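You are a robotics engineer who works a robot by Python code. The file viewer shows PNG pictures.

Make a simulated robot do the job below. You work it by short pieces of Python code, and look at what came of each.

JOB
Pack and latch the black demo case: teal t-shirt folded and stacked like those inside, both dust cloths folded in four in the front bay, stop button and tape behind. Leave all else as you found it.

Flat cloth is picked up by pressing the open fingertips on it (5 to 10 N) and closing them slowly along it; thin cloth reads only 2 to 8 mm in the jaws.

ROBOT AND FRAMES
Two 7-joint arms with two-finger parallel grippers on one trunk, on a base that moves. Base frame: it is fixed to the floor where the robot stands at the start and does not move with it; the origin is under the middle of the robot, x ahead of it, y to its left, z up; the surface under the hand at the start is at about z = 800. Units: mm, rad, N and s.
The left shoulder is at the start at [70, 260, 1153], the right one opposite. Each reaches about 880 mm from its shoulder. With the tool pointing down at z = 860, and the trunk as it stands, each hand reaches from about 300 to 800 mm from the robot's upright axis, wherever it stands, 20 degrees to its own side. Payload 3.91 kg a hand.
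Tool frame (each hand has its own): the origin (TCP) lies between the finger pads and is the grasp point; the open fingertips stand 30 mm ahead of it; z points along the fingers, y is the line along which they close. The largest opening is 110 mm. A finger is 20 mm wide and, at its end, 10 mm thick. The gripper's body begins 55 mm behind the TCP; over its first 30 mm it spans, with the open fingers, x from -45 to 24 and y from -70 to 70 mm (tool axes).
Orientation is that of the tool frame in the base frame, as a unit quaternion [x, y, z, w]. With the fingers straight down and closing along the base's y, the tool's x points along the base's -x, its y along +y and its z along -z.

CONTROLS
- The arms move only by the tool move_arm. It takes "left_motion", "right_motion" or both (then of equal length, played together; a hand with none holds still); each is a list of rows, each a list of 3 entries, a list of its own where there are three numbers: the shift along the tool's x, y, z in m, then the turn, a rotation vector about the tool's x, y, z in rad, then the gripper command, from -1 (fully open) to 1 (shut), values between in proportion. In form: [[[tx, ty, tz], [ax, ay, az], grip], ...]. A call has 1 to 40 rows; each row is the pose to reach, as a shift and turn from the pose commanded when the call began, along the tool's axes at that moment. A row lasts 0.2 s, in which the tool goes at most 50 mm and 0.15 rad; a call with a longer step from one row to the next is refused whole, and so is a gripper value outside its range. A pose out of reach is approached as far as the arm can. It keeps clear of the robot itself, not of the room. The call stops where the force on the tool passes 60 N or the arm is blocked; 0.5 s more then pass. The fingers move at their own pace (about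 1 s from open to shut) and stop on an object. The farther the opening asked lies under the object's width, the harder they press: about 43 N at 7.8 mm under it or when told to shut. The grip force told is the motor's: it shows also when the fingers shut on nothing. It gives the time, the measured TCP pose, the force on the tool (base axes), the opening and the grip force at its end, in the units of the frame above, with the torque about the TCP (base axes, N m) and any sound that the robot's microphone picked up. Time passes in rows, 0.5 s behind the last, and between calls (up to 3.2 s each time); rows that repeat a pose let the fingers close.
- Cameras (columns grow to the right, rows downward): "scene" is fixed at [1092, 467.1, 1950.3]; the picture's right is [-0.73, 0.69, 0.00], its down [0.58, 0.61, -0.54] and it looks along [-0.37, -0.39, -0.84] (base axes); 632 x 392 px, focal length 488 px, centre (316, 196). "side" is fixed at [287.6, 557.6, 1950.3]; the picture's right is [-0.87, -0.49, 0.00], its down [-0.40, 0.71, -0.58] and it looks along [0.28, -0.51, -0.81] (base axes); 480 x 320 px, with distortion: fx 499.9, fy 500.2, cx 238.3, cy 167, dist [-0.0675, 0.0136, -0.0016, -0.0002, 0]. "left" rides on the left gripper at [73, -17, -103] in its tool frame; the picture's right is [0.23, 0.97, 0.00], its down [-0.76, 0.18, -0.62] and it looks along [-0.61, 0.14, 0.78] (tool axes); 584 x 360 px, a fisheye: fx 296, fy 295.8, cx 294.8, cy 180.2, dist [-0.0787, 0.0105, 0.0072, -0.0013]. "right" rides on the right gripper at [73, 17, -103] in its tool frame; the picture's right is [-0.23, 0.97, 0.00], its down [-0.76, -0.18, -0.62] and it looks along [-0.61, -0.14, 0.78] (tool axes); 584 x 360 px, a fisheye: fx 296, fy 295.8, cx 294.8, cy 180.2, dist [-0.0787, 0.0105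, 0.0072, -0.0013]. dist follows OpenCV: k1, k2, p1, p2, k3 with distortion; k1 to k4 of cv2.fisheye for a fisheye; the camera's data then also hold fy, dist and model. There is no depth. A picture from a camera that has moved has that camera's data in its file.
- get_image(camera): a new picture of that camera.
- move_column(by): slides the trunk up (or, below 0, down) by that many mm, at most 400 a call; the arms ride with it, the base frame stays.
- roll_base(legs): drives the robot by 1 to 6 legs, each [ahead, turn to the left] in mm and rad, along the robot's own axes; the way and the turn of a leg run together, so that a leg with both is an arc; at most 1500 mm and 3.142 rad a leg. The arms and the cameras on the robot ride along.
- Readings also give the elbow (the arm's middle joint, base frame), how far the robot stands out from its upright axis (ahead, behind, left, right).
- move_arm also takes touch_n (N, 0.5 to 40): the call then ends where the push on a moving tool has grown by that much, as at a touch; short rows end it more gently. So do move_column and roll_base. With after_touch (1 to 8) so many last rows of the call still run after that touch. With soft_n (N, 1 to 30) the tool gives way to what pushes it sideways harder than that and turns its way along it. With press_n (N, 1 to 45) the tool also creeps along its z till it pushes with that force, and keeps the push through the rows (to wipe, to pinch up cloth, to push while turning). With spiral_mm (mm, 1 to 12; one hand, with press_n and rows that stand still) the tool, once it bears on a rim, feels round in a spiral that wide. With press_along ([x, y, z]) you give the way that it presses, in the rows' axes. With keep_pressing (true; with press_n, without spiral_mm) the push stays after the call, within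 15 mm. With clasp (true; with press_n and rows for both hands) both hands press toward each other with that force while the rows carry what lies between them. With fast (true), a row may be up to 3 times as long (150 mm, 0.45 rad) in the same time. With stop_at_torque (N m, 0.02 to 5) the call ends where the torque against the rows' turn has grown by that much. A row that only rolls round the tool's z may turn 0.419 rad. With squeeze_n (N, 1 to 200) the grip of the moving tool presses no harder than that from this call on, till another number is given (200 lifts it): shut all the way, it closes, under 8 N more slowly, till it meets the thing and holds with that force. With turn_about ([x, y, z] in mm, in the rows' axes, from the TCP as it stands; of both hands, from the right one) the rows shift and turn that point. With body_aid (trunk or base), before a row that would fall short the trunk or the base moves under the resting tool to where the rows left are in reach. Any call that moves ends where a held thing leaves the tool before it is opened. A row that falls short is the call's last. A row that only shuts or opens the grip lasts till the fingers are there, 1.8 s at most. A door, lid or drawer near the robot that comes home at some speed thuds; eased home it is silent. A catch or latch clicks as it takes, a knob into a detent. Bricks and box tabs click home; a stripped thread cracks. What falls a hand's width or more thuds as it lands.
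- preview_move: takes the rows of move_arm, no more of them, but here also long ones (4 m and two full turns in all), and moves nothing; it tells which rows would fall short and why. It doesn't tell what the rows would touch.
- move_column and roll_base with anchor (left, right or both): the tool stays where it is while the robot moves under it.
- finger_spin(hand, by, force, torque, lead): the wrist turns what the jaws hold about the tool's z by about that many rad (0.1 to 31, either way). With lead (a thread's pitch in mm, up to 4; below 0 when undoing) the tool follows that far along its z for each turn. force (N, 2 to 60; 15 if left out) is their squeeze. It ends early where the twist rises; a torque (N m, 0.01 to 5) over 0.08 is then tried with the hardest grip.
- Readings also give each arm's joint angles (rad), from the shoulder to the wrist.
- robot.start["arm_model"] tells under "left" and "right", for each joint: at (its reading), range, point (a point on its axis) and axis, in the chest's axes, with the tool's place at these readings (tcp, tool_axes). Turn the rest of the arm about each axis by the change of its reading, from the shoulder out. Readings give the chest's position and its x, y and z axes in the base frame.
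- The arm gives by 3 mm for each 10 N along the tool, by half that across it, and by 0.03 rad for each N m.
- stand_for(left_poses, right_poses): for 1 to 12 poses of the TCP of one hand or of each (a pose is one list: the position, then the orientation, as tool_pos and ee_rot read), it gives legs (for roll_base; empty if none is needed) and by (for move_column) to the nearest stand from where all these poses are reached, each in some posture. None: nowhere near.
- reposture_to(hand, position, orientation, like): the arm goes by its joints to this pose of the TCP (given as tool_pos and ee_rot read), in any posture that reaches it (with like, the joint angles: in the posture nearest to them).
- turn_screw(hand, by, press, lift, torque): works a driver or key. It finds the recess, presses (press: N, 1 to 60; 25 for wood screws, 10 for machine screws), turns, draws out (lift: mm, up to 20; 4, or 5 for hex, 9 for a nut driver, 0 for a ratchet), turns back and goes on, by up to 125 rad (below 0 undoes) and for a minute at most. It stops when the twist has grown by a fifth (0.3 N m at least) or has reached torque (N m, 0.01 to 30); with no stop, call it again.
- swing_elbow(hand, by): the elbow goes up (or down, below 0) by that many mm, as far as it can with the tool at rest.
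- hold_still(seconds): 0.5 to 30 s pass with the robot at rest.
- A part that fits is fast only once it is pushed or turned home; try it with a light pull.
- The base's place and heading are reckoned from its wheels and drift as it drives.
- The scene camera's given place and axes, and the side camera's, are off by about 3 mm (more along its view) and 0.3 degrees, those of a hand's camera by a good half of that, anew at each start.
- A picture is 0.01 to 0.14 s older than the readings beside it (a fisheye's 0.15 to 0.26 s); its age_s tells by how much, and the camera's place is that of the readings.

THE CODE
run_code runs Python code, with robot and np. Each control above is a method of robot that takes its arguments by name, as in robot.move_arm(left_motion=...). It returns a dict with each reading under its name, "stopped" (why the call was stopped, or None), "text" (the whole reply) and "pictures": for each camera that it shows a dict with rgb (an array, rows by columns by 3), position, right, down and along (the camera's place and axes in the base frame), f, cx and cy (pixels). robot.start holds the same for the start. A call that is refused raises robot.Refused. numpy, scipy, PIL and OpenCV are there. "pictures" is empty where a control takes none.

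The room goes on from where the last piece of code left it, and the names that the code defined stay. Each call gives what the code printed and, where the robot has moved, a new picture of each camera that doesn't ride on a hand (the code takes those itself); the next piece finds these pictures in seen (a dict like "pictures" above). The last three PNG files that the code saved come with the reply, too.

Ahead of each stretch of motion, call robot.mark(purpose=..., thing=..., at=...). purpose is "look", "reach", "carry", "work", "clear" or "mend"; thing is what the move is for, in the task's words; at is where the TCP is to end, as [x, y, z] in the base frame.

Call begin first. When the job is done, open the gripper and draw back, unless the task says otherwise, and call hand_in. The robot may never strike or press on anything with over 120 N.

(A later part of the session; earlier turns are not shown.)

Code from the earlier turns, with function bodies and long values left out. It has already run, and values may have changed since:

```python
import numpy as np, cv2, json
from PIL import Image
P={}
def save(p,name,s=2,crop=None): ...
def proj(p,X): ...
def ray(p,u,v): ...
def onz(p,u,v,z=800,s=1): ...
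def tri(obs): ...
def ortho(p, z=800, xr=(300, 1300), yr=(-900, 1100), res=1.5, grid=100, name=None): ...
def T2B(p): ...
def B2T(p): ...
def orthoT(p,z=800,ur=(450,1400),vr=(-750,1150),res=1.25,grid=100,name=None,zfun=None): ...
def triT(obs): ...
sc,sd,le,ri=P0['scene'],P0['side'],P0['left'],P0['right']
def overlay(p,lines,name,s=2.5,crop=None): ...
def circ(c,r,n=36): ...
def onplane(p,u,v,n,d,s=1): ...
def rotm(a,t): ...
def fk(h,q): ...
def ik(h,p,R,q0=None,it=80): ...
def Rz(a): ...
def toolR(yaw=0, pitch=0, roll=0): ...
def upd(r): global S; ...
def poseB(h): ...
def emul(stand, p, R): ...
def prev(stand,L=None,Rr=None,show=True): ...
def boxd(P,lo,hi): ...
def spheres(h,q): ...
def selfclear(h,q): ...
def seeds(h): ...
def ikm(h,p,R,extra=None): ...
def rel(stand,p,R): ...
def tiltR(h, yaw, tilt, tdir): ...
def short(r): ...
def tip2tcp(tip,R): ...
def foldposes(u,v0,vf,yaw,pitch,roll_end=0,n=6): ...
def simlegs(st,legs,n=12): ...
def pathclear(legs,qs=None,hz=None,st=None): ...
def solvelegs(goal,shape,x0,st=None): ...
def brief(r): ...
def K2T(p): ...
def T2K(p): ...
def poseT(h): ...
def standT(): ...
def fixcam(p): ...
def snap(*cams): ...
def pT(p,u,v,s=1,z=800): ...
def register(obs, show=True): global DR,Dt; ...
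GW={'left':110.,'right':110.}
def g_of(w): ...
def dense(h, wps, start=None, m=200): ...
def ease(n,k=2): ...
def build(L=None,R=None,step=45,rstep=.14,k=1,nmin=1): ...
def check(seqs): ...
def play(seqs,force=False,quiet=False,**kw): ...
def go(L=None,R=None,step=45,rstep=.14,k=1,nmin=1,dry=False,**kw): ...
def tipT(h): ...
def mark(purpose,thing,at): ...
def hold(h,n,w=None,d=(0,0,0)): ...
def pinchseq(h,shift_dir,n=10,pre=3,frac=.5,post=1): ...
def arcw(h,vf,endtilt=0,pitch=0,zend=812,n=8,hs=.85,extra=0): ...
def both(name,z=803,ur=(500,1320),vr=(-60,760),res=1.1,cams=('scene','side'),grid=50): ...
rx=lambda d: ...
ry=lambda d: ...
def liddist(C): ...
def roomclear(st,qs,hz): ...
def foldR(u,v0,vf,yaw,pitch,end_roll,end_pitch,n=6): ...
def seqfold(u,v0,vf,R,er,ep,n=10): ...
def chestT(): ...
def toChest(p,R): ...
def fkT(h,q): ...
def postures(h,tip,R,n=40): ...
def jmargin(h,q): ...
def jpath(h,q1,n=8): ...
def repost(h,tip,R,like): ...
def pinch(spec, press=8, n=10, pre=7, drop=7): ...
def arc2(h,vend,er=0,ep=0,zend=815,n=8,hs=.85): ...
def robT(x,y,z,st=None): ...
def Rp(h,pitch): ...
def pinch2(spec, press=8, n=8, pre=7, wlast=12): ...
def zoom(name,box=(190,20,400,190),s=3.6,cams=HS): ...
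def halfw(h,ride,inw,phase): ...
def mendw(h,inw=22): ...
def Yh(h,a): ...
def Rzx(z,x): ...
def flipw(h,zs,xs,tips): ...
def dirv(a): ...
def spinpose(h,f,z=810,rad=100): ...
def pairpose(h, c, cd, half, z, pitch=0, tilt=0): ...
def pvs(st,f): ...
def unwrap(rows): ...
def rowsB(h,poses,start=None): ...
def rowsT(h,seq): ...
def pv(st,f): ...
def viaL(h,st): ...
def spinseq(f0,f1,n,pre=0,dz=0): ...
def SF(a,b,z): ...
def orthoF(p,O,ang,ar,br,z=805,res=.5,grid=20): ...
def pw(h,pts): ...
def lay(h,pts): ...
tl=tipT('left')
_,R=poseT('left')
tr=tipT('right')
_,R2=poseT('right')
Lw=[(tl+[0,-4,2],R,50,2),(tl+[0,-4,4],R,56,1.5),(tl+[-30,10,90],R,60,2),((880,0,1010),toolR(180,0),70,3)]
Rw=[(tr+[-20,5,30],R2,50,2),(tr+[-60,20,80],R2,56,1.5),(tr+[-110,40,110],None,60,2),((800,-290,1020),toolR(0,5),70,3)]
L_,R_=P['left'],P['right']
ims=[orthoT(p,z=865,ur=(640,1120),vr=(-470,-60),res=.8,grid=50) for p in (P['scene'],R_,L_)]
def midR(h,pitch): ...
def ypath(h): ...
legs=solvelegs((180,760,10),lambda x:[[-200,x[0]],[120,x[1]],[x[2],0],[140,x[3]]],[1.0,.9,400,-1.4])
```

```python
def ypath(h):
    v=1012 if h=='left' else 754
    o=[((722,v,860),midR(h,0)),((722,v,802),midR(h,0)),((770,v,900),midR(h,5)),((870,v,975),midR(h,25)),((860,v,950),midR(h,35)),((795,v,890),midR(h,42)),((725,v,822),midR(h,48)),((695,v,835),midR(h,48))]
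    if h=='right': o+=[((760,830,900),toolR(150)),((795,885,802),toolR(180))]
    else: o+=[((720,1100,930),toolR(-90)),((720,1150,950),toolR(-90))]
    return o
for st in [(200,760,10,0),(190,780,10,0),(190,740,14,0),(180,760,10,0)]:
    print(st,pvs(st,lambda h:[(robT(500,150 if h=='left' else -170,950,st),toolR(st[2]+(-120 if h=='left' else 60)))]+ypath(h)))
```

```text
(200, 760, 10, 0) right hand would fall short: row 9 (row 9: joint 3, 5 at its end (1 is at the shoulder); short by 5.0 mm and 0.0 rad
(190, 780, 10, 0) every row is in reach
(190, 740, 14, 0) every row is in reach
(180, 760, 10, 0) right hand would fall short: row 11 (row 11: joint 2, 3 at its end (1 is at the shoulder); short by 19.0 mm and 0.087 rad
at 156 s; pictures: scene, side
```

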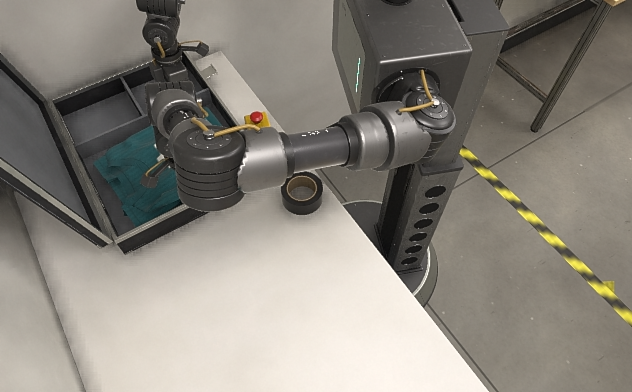

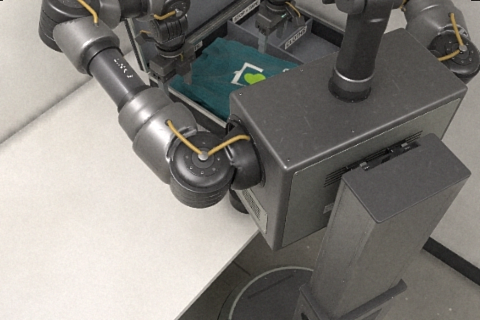

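```python
legs=solvelegs((190,750,13),lambda x:[[-200,x[0]],[120,x[1]],[x[2],0],[140,x[3]]],[1.0,.9,400,-1.4]);print(legs,pathclear(legs))
mark('reach','yellow dust cloth',(720,883,1000))
r=upd(robot.roll_base(legs=legs));brief(r)
snap('left','right','scene','side');save(P['left'],'o1.png',2);save(P['right'],'o2.png',2)
Image.fromarray(np.hstack([orthoT(p,z=848,ur=(640,1120),vr=(-470,-60),res=.7,grid=50) for p in (P['scene'],P['side'])])).save('o3.png')
```

```text
[[-200.0, 1.1075], [120.0, 1.0183], [511.7, 0.0], [140.0, -1.517]] (array([190.1, 750. ,  13. ]), {'wallR': 134, 'wallB': 305, 'lid': 176, 'col': 193, 'legs': 164})
t=168.4 stopped=None
 left: T[ 688.8  969.9 1040. ] tip[ 688.7  969.8 1010. ] z[-0.   -0.01 -1.  ] y[ 0.54 -0.84  0.  ] F[ 0.1  0.1 -0.2] w=69.9 g=0.1 q=[ 1.84  0.31 -1.96  1.79 -1.22  0.19  0.28] elb[ 577. 1164. 1378.]
 right: T[ 774.7  681.7 1050. ] tip[ 776.8  683.  1020.1] z[ 0.07  0.05 -1.  ] y[-0.54  0.84  0.  ] F[-0.3  0.2  0.1] w=70.2 g=0.0 q=[ 1.84  0.39 -1.93  1.77 -1.23  0.13  2.56] elb[ 698.  449. 1375.]
 stand [ 213.6  738.4   11.  1289.2]
at 168 s; pictures: scene, side, o1.png, o2.png, o3.png
```

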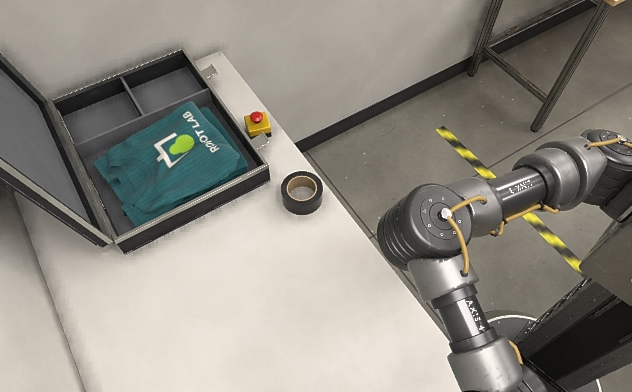

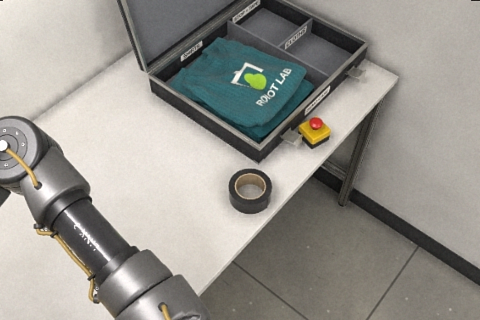

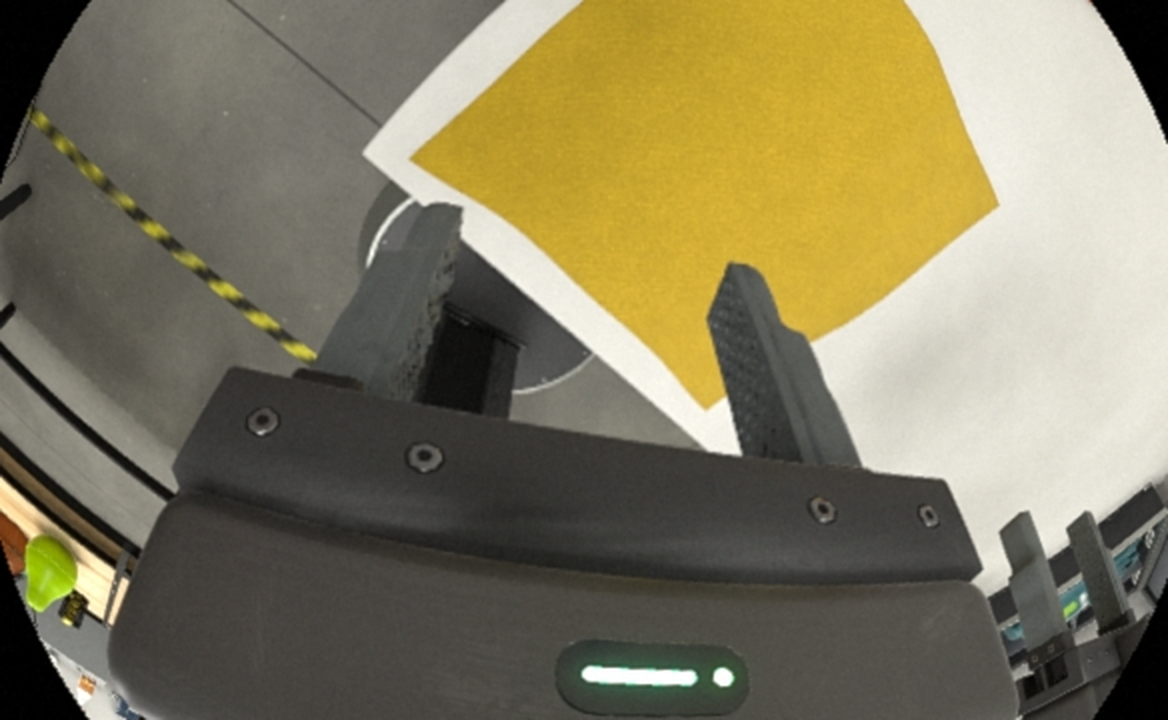

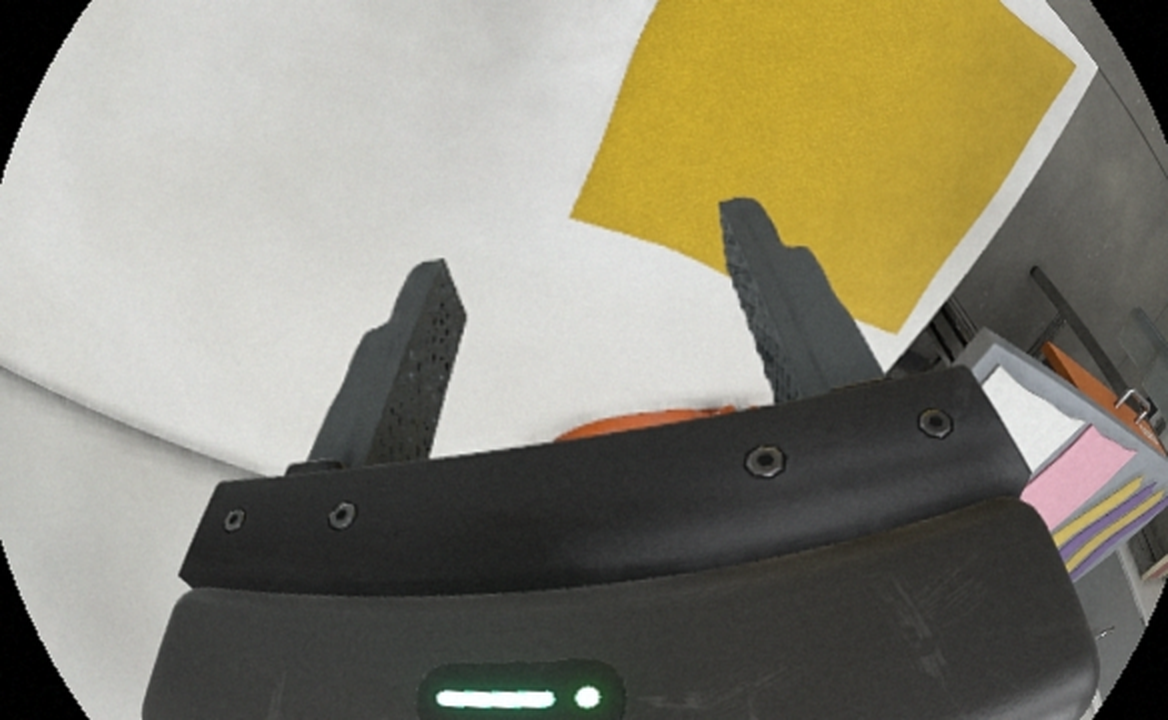

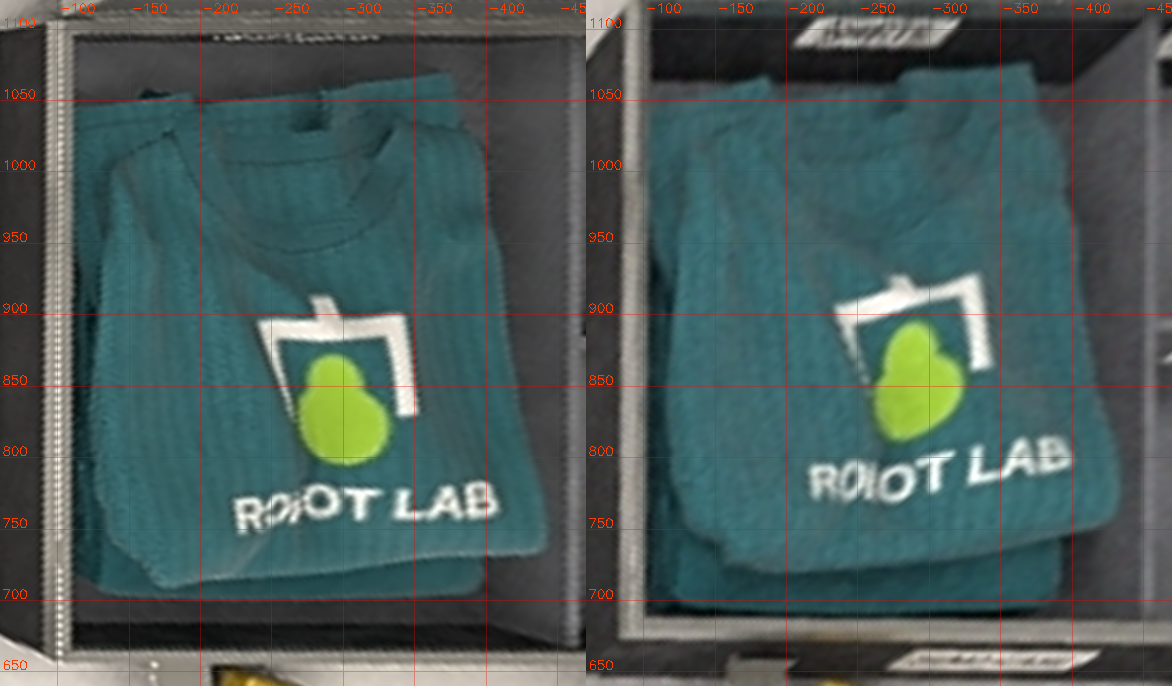

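```python
L_,R_=P['left'],P['right']
register([(pT(L_,362,153,2),538,1059),(pT(R_,1098,68,2),538,1059),(pT(L_,700,447,2),538,None),(pT(L_,706,410,2,801),570,735),(pT(L_,999,205,2,801),872,739),(pT(R_,570,216,2,801),872,739),(pT(R_,10,368,2),1299,None),(pT(R_,240,468,2),1299,None)])
L_,R_=P['left'],P['right']
print('FL',pT(L_,410,159,2,801),pT(R_,1077,66,2,801),'FR',pT(L_,706,410,2,801),'BR',pT(L_,999,205,2,801),pT(R_,570,216,2,801),'BL',pT(R_,898,334,2,801))
print('cart',[triT([(R_,*a,2),(le,*b,2.5)]) for a,b in [((990,330),(1283,745))]])
both('o3.png',z=801,cams=('left','right'),ur=(500,950),vr=(650,1100),res=.6)
```

```text
shift [-11.2  -5.2] deg 2.65 res [-0.6  0.   0.6 -2.1  3.6  0.9 -0.3 -2.4  4.9 -1.5 -2.6 -1.8  1.2] stand [ 202.4  733.1   13.6 1289.2]
FL [ 557.18344477 1031.90601566  801.        ] [ 556.7677427  1031.91395803  801.        ] FR [570.89259265 734.74365676 801.        ] BR [869.64067415 743.90603009 801.        ] [870.46821654 736.39769661 801.        ] BL [ 858.66292068 1038.20509801  801.        ]
cart [(array([ 801.9, 1110.4,  823.5]), [1.0, 1.0])]
at 168 s; pictures: o3.png
```

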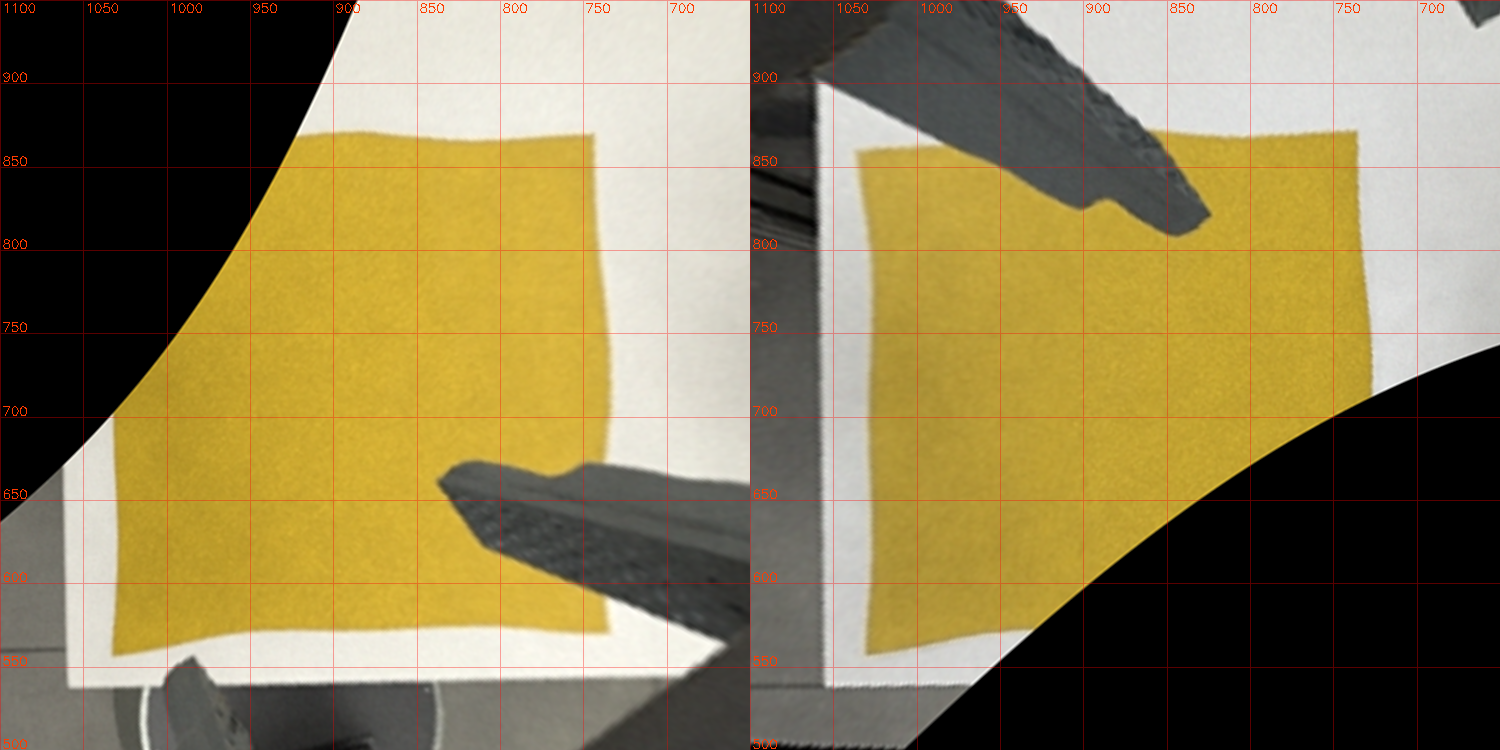

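```python
RLy=toolR(-88);RRy=toolR(92)
Lw=[((706,1006,900),toolR(-100),48),((710,1012,812),RLy,46)]
Rw=[((730,742,900),toolR(80),48),((720,750,812),RRy,46)]
mark('reach','yellow dust cloth',(715,881,842))
go(Lw,Rw,step=40)
snap('left','right')
a=orthoT(P['left'],z=801,ur=(540,890),vr=(900,1100),res=.5,grid=20);b=orthoT(P['right'],z=801,ur=(540,890),vr=(660,860),res=.5,grid=20)
Image.fromarray(np.hstack([a,b])).save('o3.png')
```

```text
t=172.1 stopped=None
 left: T[ 710.9 1009.8  841.9] tip[ 711.  1009.9  811.9] z[ 0.  0. -1.] y[1.   0.04 0.  ] F[ 0.1  0.  -0.3] w=47.8 g=0.1 q=[ 1.42  0.22 -2.01  1.28 -1.07 -0.02  0.89] elb[ 592. 1136. 1221.]
 right: T[721.6 747.6 841.5] tip[721.6 747.7 811.5] z[-0.  0. -1.] y[-1.   -0.04  0.  ] F[-0.   0.2  0. ] w=45.4 g=0.0 q=[ 1.49  0.14 -2.17  1.5  -0.96 -0.03  1.57] elb[ 707.  541. 1244.]
 stand [ 202.6  732.5   13.6 1290.3]
 left joints allow a turn about the tool's z of: [4.189, -2.269]
 right joints allow a turn about the tool's z of: [1.571, -4.712]
at 172 s; pictures: scene, side, o3.png
```

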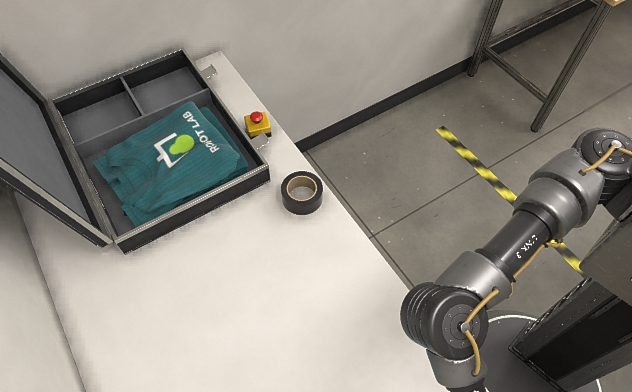

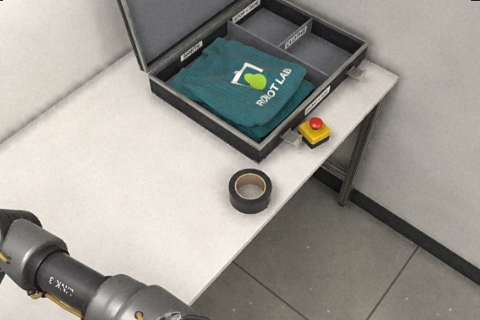

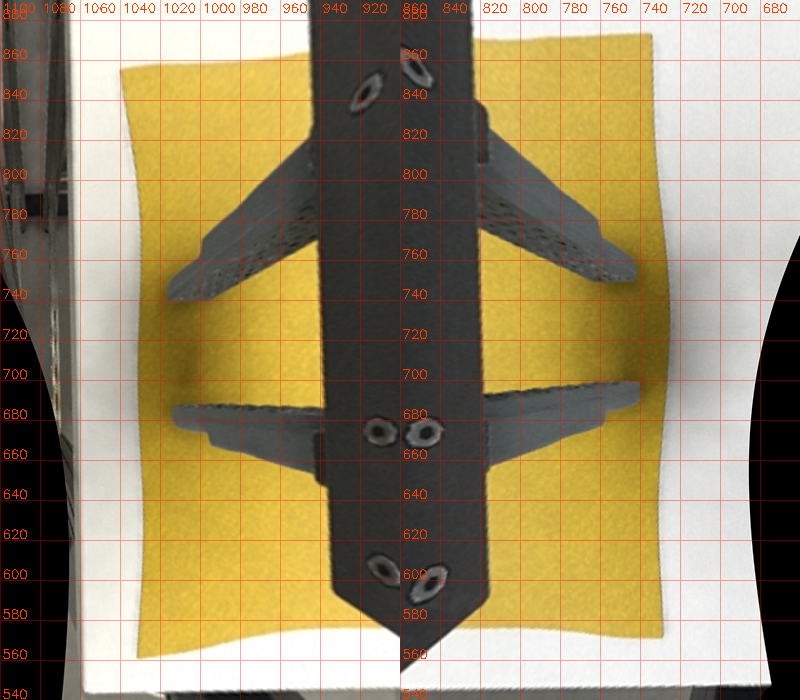

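```python
mark('work','yellow dust cloth',(716,881,832))
pinch2({'left':((712,1011,805),RLy,46,(0,0,0),0),'right':((722,747,805),RRy,46,(0,0,0),0)},n=7,pre=6,wlast=14,press=8)
snap('left','right');zoom('o2.png',(20,0,560,260),1.45)
```

```text
t=177.3 stopped=None
 left: T[ 711.7 1010.3  831.1] tip[ 711.8 1010.3  801.1] z[ 0.  0. -1.] y[1.   0.03 0.  ] F[ 0.9 -0.   7.6] w=2.4 g=42.8 q=[ 1.4   0.21 -2.02  1.24 -1.06 -0.01  0.85] elb[ 592. 1131. 1212.]
 right: T[720.3 747.4 831.2] tip[720.3 747.4 801.2] z[ 0.  0. -1.] y[-1.   -0.03 -0.  ] F[-0.8  0.5  9.3] w=2.2 g=42.8 q=[ 1.47  0.14 -2.17  1.47 -0.95 -0.04  1.55] elb[ 706.  542. 1234.]
 stand [ 200.6  732.3   13.6 1290.4]
 left_mean force: [0.26, 0.06, 7.93]
 right_mean force: [-0.06, 0.06, 8.02]
 left joints allow a turn about the tool's z of: [4.189, -2.443]
 right joints allow a turn about the tool's z of: [1.571, -4.712]
at 177 s; pictures: scene, side, o2.png
```

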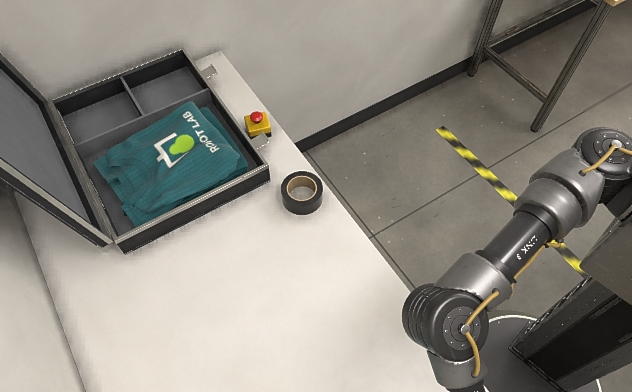

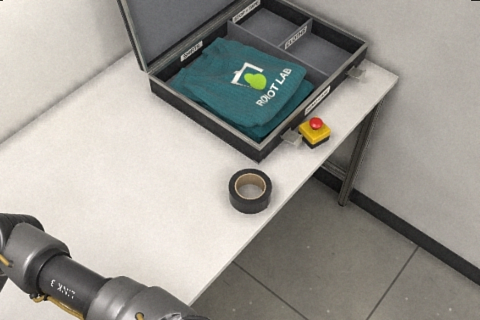

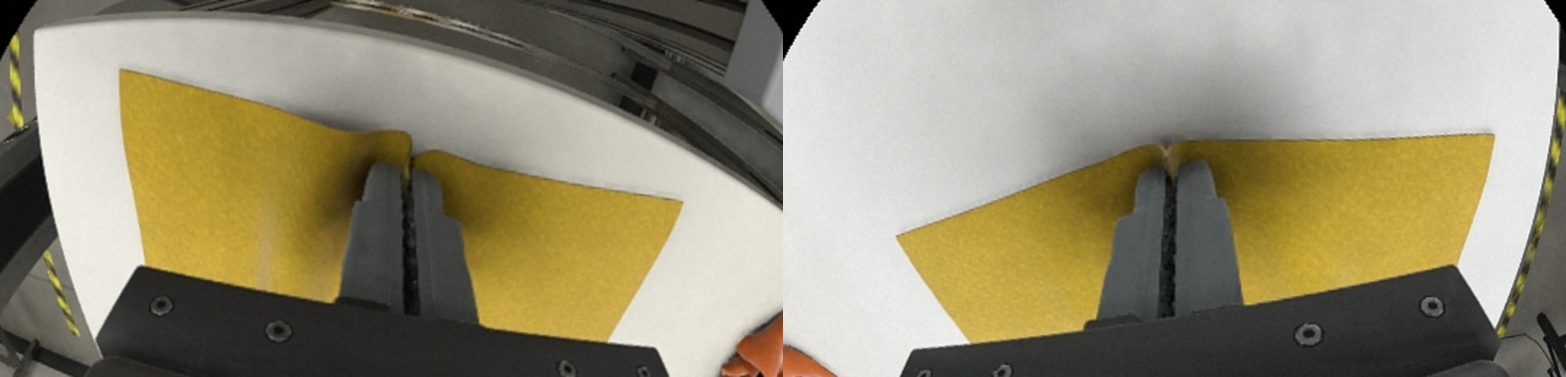

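```python
VY={'left':1011.5,'right':746.5}
def yw(h,pts,V_=None): return [((u,(V_ or VY)[h],z),midR(h,p),0) for u,z,p in pts]
pts=[(722,870,0),(760,945,3),(865,975,15)]
go(yw('left',pts),yw('right',pts),step=30)
snap('left','right');save(P['left'],'o1.png',2);save(P['right'],'o2.png',2)
```

```text
t=180.1 stopped=None
 left: T[ 858.1 1013.8 1000.2] tip[ 865.6 1013.7  971.2] z[ 0.25 -0.   -0.97] y[0.97 0.   0.25] F[ 0.2 -0.1  0.1] w=2.4 g=43.3 q=[ 1.65  0.09 -1.97  0.93 -1.09  0.14  0.67] elb[ 611. 1088. 1307.]
 right: T[ 858.6  747.3 1000.8] tip[866.2 747.1 971.8] z[ 0.25 -0.01 -0.97] y[-0.97 -0.   -0.25] F[-0.5  1.  -0.1] w=2.2 g=42.7 q=[ 1.77  0.16 -2.12  1.36 -1.08  0.04  1.45] elb[ 705.  534. 1349.]
 stand [ 202.2  732.9   13.6 1289.6]
 left joints allow a turn about the tool's z of: [4.014, -2.793]
 right joints allow a turn about the tool's z of: [1.745, -4.712]
at 181 s; pictures: scene, side, o1.png, o2.png
```

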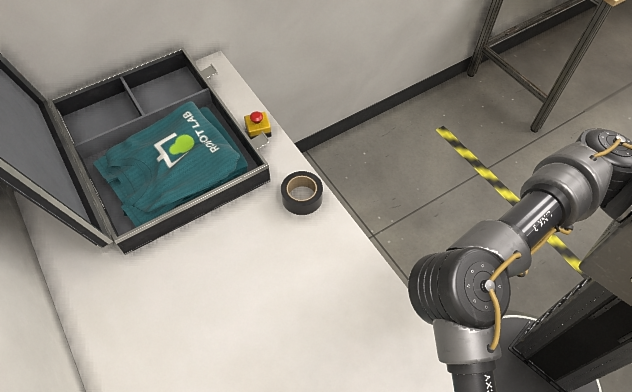

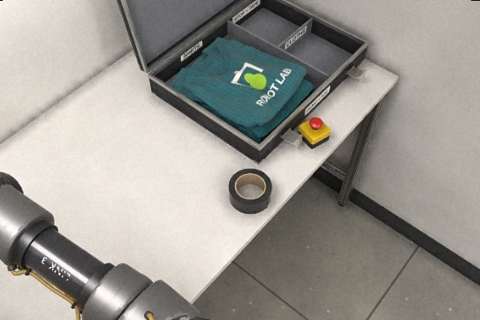

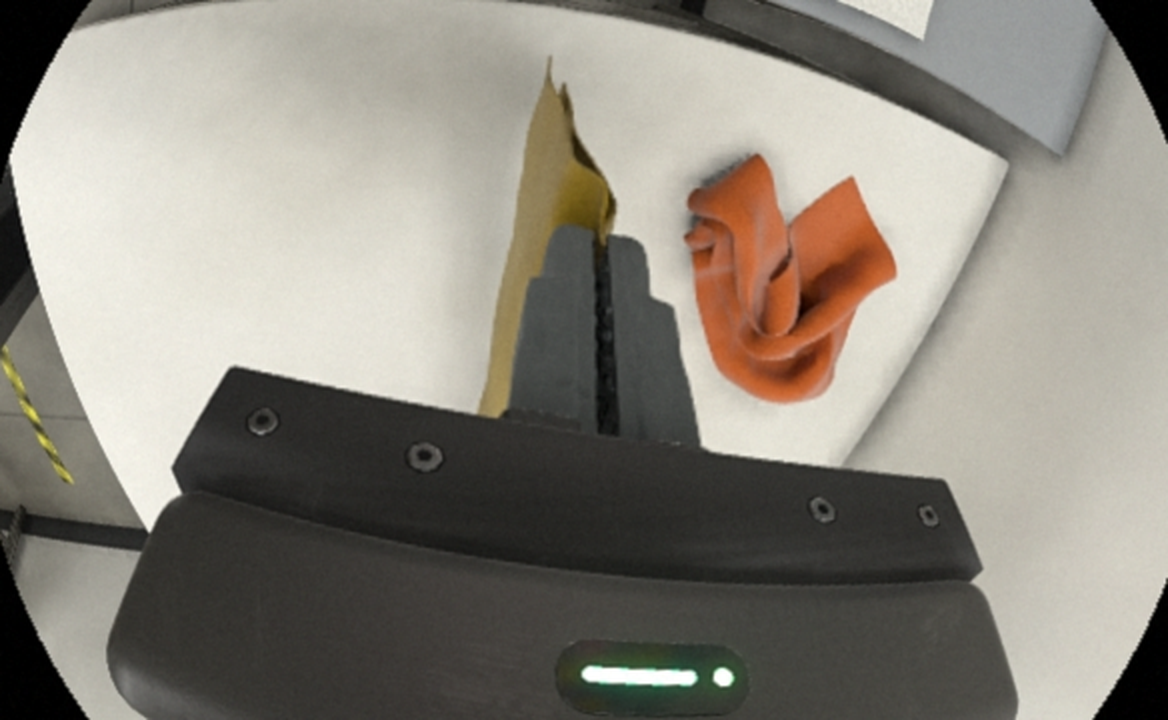

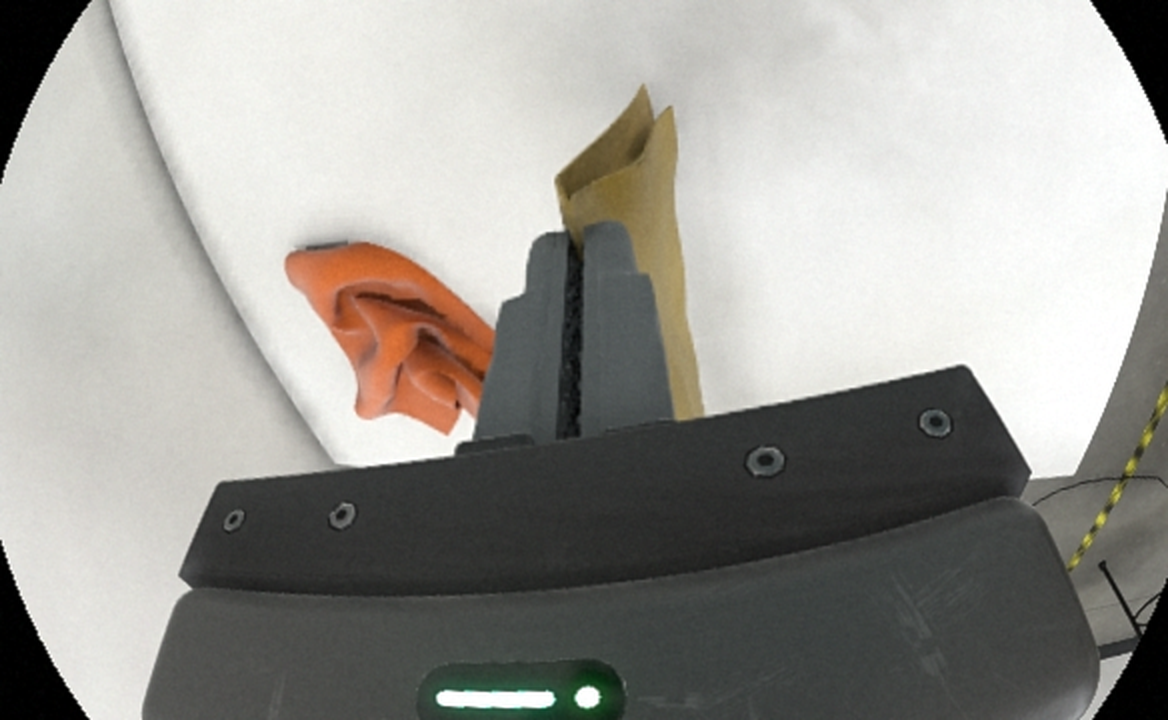

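```python
import inspect, time
print(standT(), tipT('left'), tipT('right'), GW)
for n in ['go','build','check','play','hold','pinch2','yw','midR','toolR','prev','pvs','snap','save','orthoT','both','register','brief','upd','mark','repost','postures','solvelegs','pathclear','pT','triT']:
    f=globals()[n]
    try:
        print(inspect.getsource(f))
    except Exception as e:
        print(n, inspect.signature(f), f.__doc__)
```

```text
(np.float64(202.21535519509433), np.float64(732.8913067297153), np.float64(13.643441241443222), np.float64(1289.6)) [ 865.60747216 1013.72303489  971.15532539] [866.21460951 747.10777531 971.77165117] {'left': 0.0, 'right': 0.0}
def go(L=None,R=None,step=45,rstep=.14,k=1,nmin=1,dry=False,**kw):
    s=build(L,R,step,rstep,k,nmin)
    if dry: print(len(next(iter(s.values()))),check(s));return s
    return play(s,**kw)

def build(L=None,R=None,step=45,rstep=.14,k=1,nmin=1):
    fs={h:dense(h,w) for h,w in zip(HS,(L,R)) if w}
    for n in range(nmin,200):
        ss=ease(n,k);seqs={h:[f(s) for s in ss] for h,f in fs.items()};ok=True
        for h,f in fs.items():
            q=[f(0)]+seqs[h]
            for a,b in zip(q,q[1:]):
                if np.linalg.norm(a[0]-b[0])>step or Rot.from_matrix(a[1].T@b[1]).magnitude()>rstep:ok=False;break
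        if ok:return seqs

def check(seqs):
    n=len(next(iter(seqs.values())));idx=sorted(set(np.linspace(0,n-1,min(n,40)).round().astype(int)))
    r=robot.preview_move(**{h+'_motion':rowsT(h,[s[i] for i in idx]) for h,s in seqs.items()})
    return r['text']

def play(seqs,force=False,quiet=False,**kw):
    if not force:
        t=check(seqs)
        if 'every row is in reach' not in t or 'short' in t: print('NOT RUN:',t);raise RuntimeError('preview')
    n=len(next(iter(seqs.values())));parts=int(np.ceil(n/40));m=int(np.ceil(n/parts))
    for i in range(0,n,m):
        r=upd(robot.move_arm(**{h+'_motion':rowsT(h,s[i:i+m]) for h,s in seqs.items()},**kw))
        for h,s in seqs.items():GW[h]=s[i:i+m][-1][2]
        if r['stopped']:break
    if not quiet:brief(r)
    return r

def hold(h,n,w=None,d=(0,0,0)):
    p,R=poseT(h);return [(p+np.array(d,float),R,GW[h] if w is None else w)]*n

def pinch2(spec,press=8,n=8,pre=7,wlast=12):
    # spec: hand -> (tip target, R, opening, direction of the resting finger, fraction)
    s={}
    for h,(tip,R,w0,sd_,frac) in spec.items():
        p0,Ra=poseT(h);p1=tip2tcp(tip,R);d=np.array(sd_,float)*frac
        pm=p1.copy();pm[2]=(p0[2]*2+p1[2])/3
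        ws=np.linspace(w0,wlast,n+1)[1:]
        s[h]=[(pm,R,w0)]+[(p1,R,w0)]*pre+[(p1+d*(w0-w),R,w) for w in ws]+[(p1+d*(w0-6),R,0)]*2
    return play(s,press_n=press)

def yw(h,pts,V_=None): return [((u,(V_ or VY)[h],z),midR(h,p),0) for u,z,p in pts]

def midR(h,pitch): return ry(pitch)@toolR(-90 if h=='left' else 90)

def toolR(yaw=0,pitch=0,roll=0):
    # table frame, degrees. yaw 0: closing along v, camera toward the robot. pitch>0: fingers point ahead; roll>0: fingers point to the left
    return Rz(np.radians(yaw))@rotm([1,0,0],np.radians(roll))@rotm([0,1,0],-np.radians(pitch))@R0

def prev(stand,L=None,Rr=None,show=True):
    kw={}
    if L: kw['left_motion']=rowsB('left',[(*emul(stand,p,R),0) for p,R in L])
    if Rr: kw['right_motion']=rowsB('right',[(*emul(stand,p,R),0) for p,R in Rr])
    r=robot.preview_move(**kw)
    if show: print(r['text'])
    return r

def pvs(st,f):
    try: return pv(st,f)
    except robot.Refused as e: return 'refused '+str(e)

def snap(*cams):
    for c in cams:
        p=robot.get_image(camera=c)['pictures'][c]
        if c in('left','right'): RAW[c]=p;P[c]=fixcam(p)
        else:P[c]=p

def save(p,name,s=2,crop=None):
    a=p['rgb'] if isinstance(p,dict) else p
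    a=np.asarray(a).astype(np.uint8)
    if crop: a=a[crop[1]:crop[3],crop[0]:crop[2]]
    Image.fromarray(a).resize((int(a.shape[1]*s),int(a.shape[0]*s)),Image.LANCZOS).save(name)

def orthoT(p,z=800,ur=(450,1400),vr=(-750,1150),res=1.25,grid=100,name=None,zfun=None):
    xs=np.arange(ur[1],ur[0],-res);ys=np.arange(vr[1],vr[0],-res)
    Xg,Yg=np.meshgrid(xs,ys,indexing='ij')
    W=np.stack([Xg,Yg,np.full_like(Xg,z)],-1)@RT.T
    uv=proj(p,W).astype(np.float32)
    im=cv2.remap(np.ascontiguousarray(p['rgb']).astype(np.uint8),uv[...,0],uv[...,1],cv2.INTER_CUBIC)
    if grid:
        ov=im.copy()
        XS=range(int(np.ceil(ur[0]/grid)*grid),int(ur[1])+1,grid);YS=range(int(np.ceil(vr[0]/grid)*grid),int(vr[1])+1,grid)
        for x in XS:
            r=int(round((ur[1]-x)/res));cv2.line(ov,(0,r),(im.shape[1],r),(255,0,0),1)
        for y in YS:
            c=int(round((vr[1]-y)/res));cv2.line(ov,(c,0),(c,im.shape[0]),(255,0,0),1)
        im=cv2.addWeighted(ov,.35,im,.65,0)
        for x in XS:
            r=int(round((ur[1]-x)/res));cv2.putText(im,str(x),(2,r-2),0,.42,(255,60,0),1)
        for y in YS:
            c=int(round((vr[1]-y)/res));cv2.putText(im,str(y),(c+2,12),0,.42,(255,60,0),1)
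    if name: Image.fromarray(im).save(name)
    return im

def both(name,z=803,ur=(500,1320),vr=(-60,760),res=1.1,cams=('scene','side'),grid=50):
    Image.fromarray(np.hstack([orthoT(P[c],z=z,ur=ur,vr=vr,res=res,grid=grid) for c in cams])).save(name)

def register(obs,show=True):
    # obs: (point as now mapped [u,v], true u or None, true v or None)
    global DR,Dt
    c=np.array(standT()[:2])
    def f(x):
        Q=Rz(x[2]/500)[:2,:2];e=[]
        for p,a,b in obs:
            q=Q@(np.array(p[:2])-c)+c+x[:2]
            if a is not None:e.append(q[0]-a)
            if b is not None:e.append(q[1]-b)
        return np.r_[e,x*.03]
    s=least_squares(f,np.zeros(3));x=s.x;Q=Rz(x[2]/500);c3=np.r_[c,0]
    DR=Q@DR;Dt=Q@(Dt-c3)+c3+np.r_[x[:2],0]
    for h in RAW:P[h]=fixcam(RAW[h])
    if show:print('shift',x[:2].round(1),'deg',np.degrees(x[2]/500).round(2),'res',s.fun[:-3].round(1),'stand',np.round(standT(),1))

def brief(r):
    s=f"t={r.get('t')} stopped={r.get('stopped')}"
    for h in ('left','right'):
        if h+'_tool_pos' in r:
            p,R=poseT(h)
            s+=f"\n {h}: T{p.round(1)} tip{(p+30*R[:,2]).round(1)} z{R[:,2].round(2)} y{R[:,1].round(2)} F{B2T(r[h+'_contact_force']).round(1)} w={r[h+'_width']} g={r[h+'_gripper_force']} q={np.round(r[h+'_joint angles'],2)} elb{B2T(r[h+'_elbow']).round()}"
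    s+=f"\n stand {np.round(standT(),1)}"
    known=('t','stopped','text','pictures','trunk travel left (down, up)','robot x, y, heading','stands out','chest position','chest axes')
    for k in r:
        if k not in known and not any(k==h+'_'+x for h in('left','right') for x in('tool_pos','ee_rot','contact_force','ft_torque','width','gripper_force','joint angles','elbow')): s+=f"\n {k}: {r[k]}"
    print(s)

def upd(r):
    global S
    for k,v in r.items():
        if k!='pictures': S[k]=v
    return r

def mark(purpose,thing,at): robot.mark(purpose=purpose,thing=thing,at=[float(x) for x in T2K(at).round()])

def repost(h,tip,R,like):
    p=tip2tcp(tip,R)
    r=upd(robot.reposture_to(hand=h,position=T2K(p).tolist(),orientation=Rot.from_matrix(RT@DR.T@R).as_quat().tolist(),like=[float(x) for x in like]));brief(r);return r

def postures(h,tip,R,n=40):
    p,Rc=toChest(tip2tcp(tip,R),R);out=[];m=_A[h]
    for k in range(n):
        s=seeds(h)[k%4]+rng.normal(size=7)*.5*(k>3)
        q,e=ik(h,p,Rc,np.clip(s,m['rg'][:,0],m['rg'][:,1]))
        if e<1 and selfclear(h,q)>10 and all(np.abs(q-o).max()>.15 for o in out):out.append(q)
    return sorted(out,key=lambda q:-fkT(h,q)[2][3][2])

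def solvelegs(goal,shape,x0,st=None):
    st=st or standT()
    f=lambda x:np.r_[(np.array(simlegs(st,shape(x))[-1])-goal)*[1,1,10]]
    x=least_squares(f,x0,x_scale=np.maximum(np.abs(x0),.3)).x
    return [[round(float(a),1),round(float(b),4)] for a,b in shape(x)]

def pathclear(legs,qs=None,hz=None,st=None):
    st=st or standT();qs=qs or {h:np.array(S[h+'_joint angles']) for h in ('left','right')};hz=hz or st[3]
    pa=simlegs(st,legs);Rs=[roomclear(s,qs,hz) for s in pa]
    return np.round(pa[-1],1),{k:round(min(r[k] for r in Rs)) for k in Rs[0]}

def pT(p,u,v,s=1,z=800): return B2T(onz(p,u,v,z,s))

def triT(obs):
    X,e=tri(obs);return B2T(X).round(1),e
at 181 s; pictures: none, as the robot has not moved
```

```python
snap('scene','side','left','right')
Image.fromarray(np.vstack([np.hstack([P['left']['rgb'],P['right']['rgb']]).astype(np.uint8)])).resize((1752,540),Image.LANCZOS).save('a.png')
save(P['scene'],'b.png',2);save(P['side'],'c.png',2)
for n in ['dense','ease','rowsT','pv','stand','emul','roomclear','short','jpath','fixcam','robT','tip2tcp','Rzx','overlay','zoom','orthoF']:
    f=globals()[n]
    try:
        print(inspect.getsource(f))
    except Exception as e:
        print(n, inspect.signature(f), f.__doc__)
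print(VY)
```

```text
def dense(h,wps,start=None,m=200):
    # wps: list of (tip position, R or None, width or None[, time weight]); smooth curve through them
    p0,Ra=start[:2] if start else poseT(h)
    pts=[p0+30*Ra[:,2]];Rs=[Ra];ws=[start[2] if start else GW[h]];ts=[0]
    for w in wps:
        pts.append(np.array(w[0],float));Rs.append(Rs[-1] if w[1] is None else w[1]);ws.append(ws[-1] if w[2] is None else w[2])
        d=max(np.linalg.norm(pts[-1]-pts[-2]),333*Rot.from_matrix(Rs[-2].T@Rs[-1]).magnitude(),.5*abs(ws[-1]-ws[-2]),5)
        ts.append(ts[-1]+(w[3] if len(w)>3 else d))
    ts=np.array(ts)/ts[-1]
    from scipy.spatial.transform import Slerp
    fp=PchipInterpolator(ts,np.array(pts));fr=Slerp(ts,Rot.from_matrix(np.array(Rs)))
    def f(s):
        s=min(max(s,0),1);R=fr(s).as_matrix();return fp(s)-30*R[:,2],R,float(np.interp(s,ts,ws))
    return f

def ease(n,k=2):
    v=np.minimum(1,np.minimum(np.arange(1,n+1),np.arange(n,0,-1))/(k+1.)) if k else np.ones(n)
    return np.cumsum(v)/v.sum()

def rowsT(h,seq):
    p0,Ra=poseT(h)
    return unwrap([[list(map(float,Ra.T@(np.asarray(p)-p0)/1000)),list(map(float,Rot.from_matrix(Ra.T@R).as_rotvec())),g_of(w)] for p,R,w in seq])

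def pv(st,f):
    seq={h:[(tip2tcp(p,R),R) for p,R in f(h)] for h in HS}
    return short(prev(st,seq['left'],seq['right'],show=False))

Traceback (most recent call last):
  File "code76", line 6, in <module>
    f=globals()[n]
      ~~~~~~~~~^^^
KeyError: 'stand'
at 182 s; pictures: a.png, b.png, c.png
```

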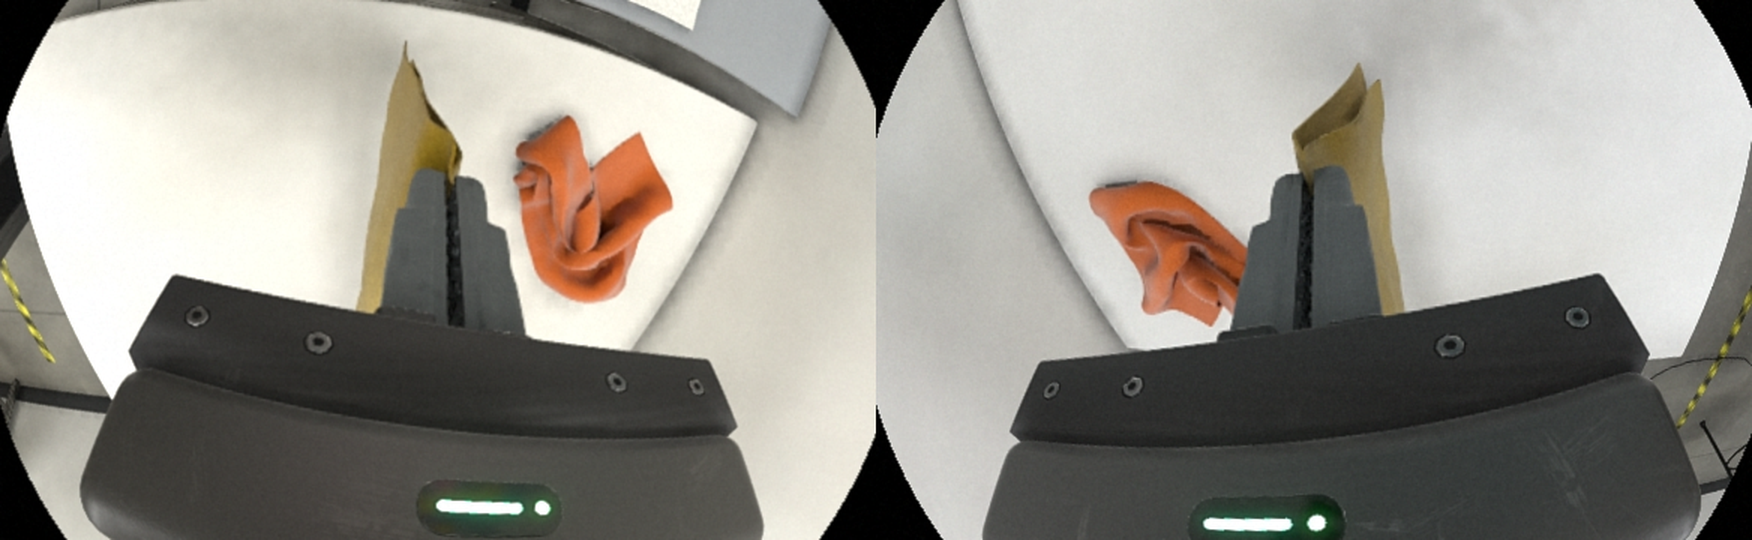

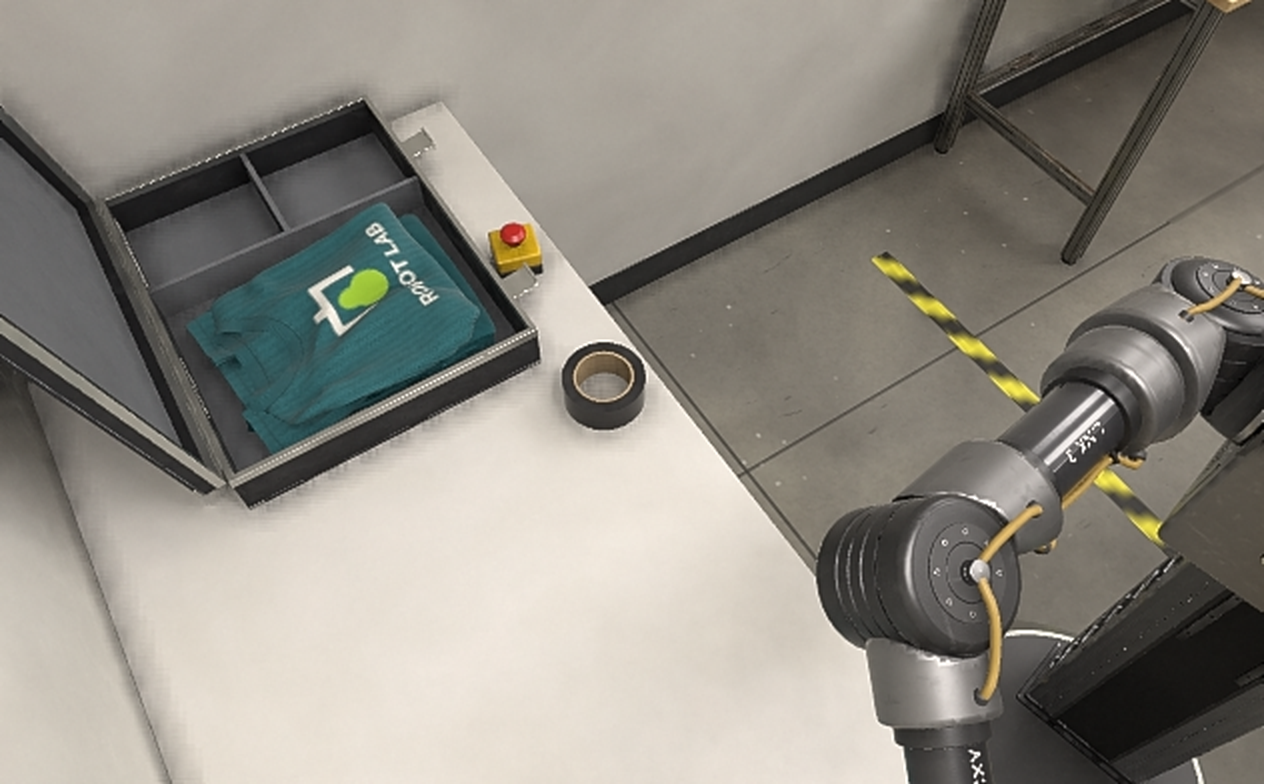

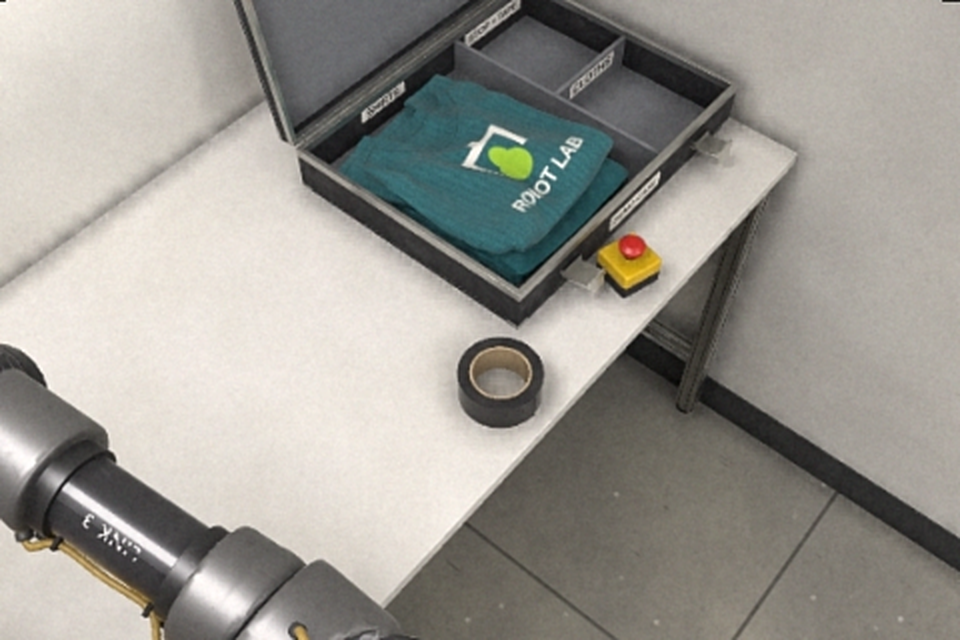

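```python
print(VY)
pts=[(860,940,30),(800,885,42),(730,820,48)]
s=go(yw('left',pts),yw('right',pts),step=25,dry=True)
```

```text
{'left': 1011.5, 'right': 746.5}
15 every row is in reach
at 182 s; pictures: scene, side
```

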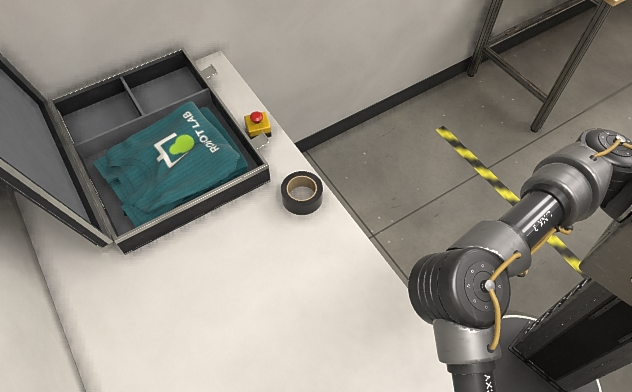

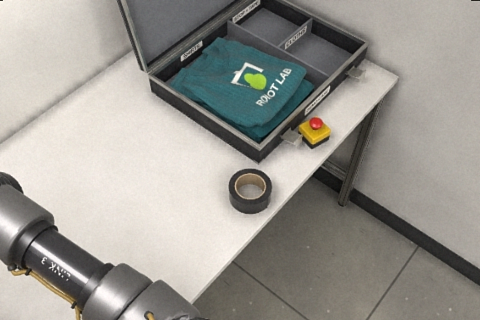

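```python
pts=[(860,940,30),(800,885,42),(732,821,48)]
def rel(h):
    v=VY[h];R=midR(h,48)
    return [((727,v,826),R,28,30),((703,v,850),R,48,45),((715,v,925),midR(h,35),48,70)]
mark('work','yellow dust cloth',(715,880,840))
r=go(yw('left',pts),yw('right',pts),step=25)
snap('left','right')
Image.fromarray(np.vstack([np.hstack([P['left']['rgb'],P['right']['rgb']]).astype(np.uint8)])).resize((1752,540),Image.LANCZOS).save('a.png')
s=go(rel('left'),rel('right'),step=22,dry=True)
```

```text
t=185.8 stopped=None
 left: T[ 710.1 1011.2  839. ] tip[ 732.5 1011.3  819. ] z[ 0.75  0.   -0.67] y[0.67 0.   0.75] F[ 0.1 -0.2 -0.3] w=2.4 g=42.8 q=[ 1.24  0.51 -2.18  1.78  0.03 -0.99  0.35] elb[ 524. 1231. 1162.]
 right: T[711.2 747.2 839.3] tip[733.6 747.2 819.3] z[ 0.75 -0.   -0.67] y[-0.67  0.   -0.75] F[-0.8  1.8 -0.5] w=2.2 g=42.4 q=[ 1.37 -0.19 -2.44  1.7  -1.46 -0.95  2.53] elb[ 666.  654. 1192.]
 stand [ 202.7  732.7   13.6 1289.1]
 left joints allow a turn about the tool's z of: [3.665, -4.712]
 right joints allow a turn about the tool's z of: [0.349, -5.585]
11 right hand would fall short: row 5 (row 5: joint 3, 5 at its end (1 is at the shoulder); short by 6.0 mm and 0.0 rad; another posture of the arm reaches the last pose; with body_aid the robot looks for a place from which the rows are in reach)
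at 186 s; pictures: scene, side, a.png
```

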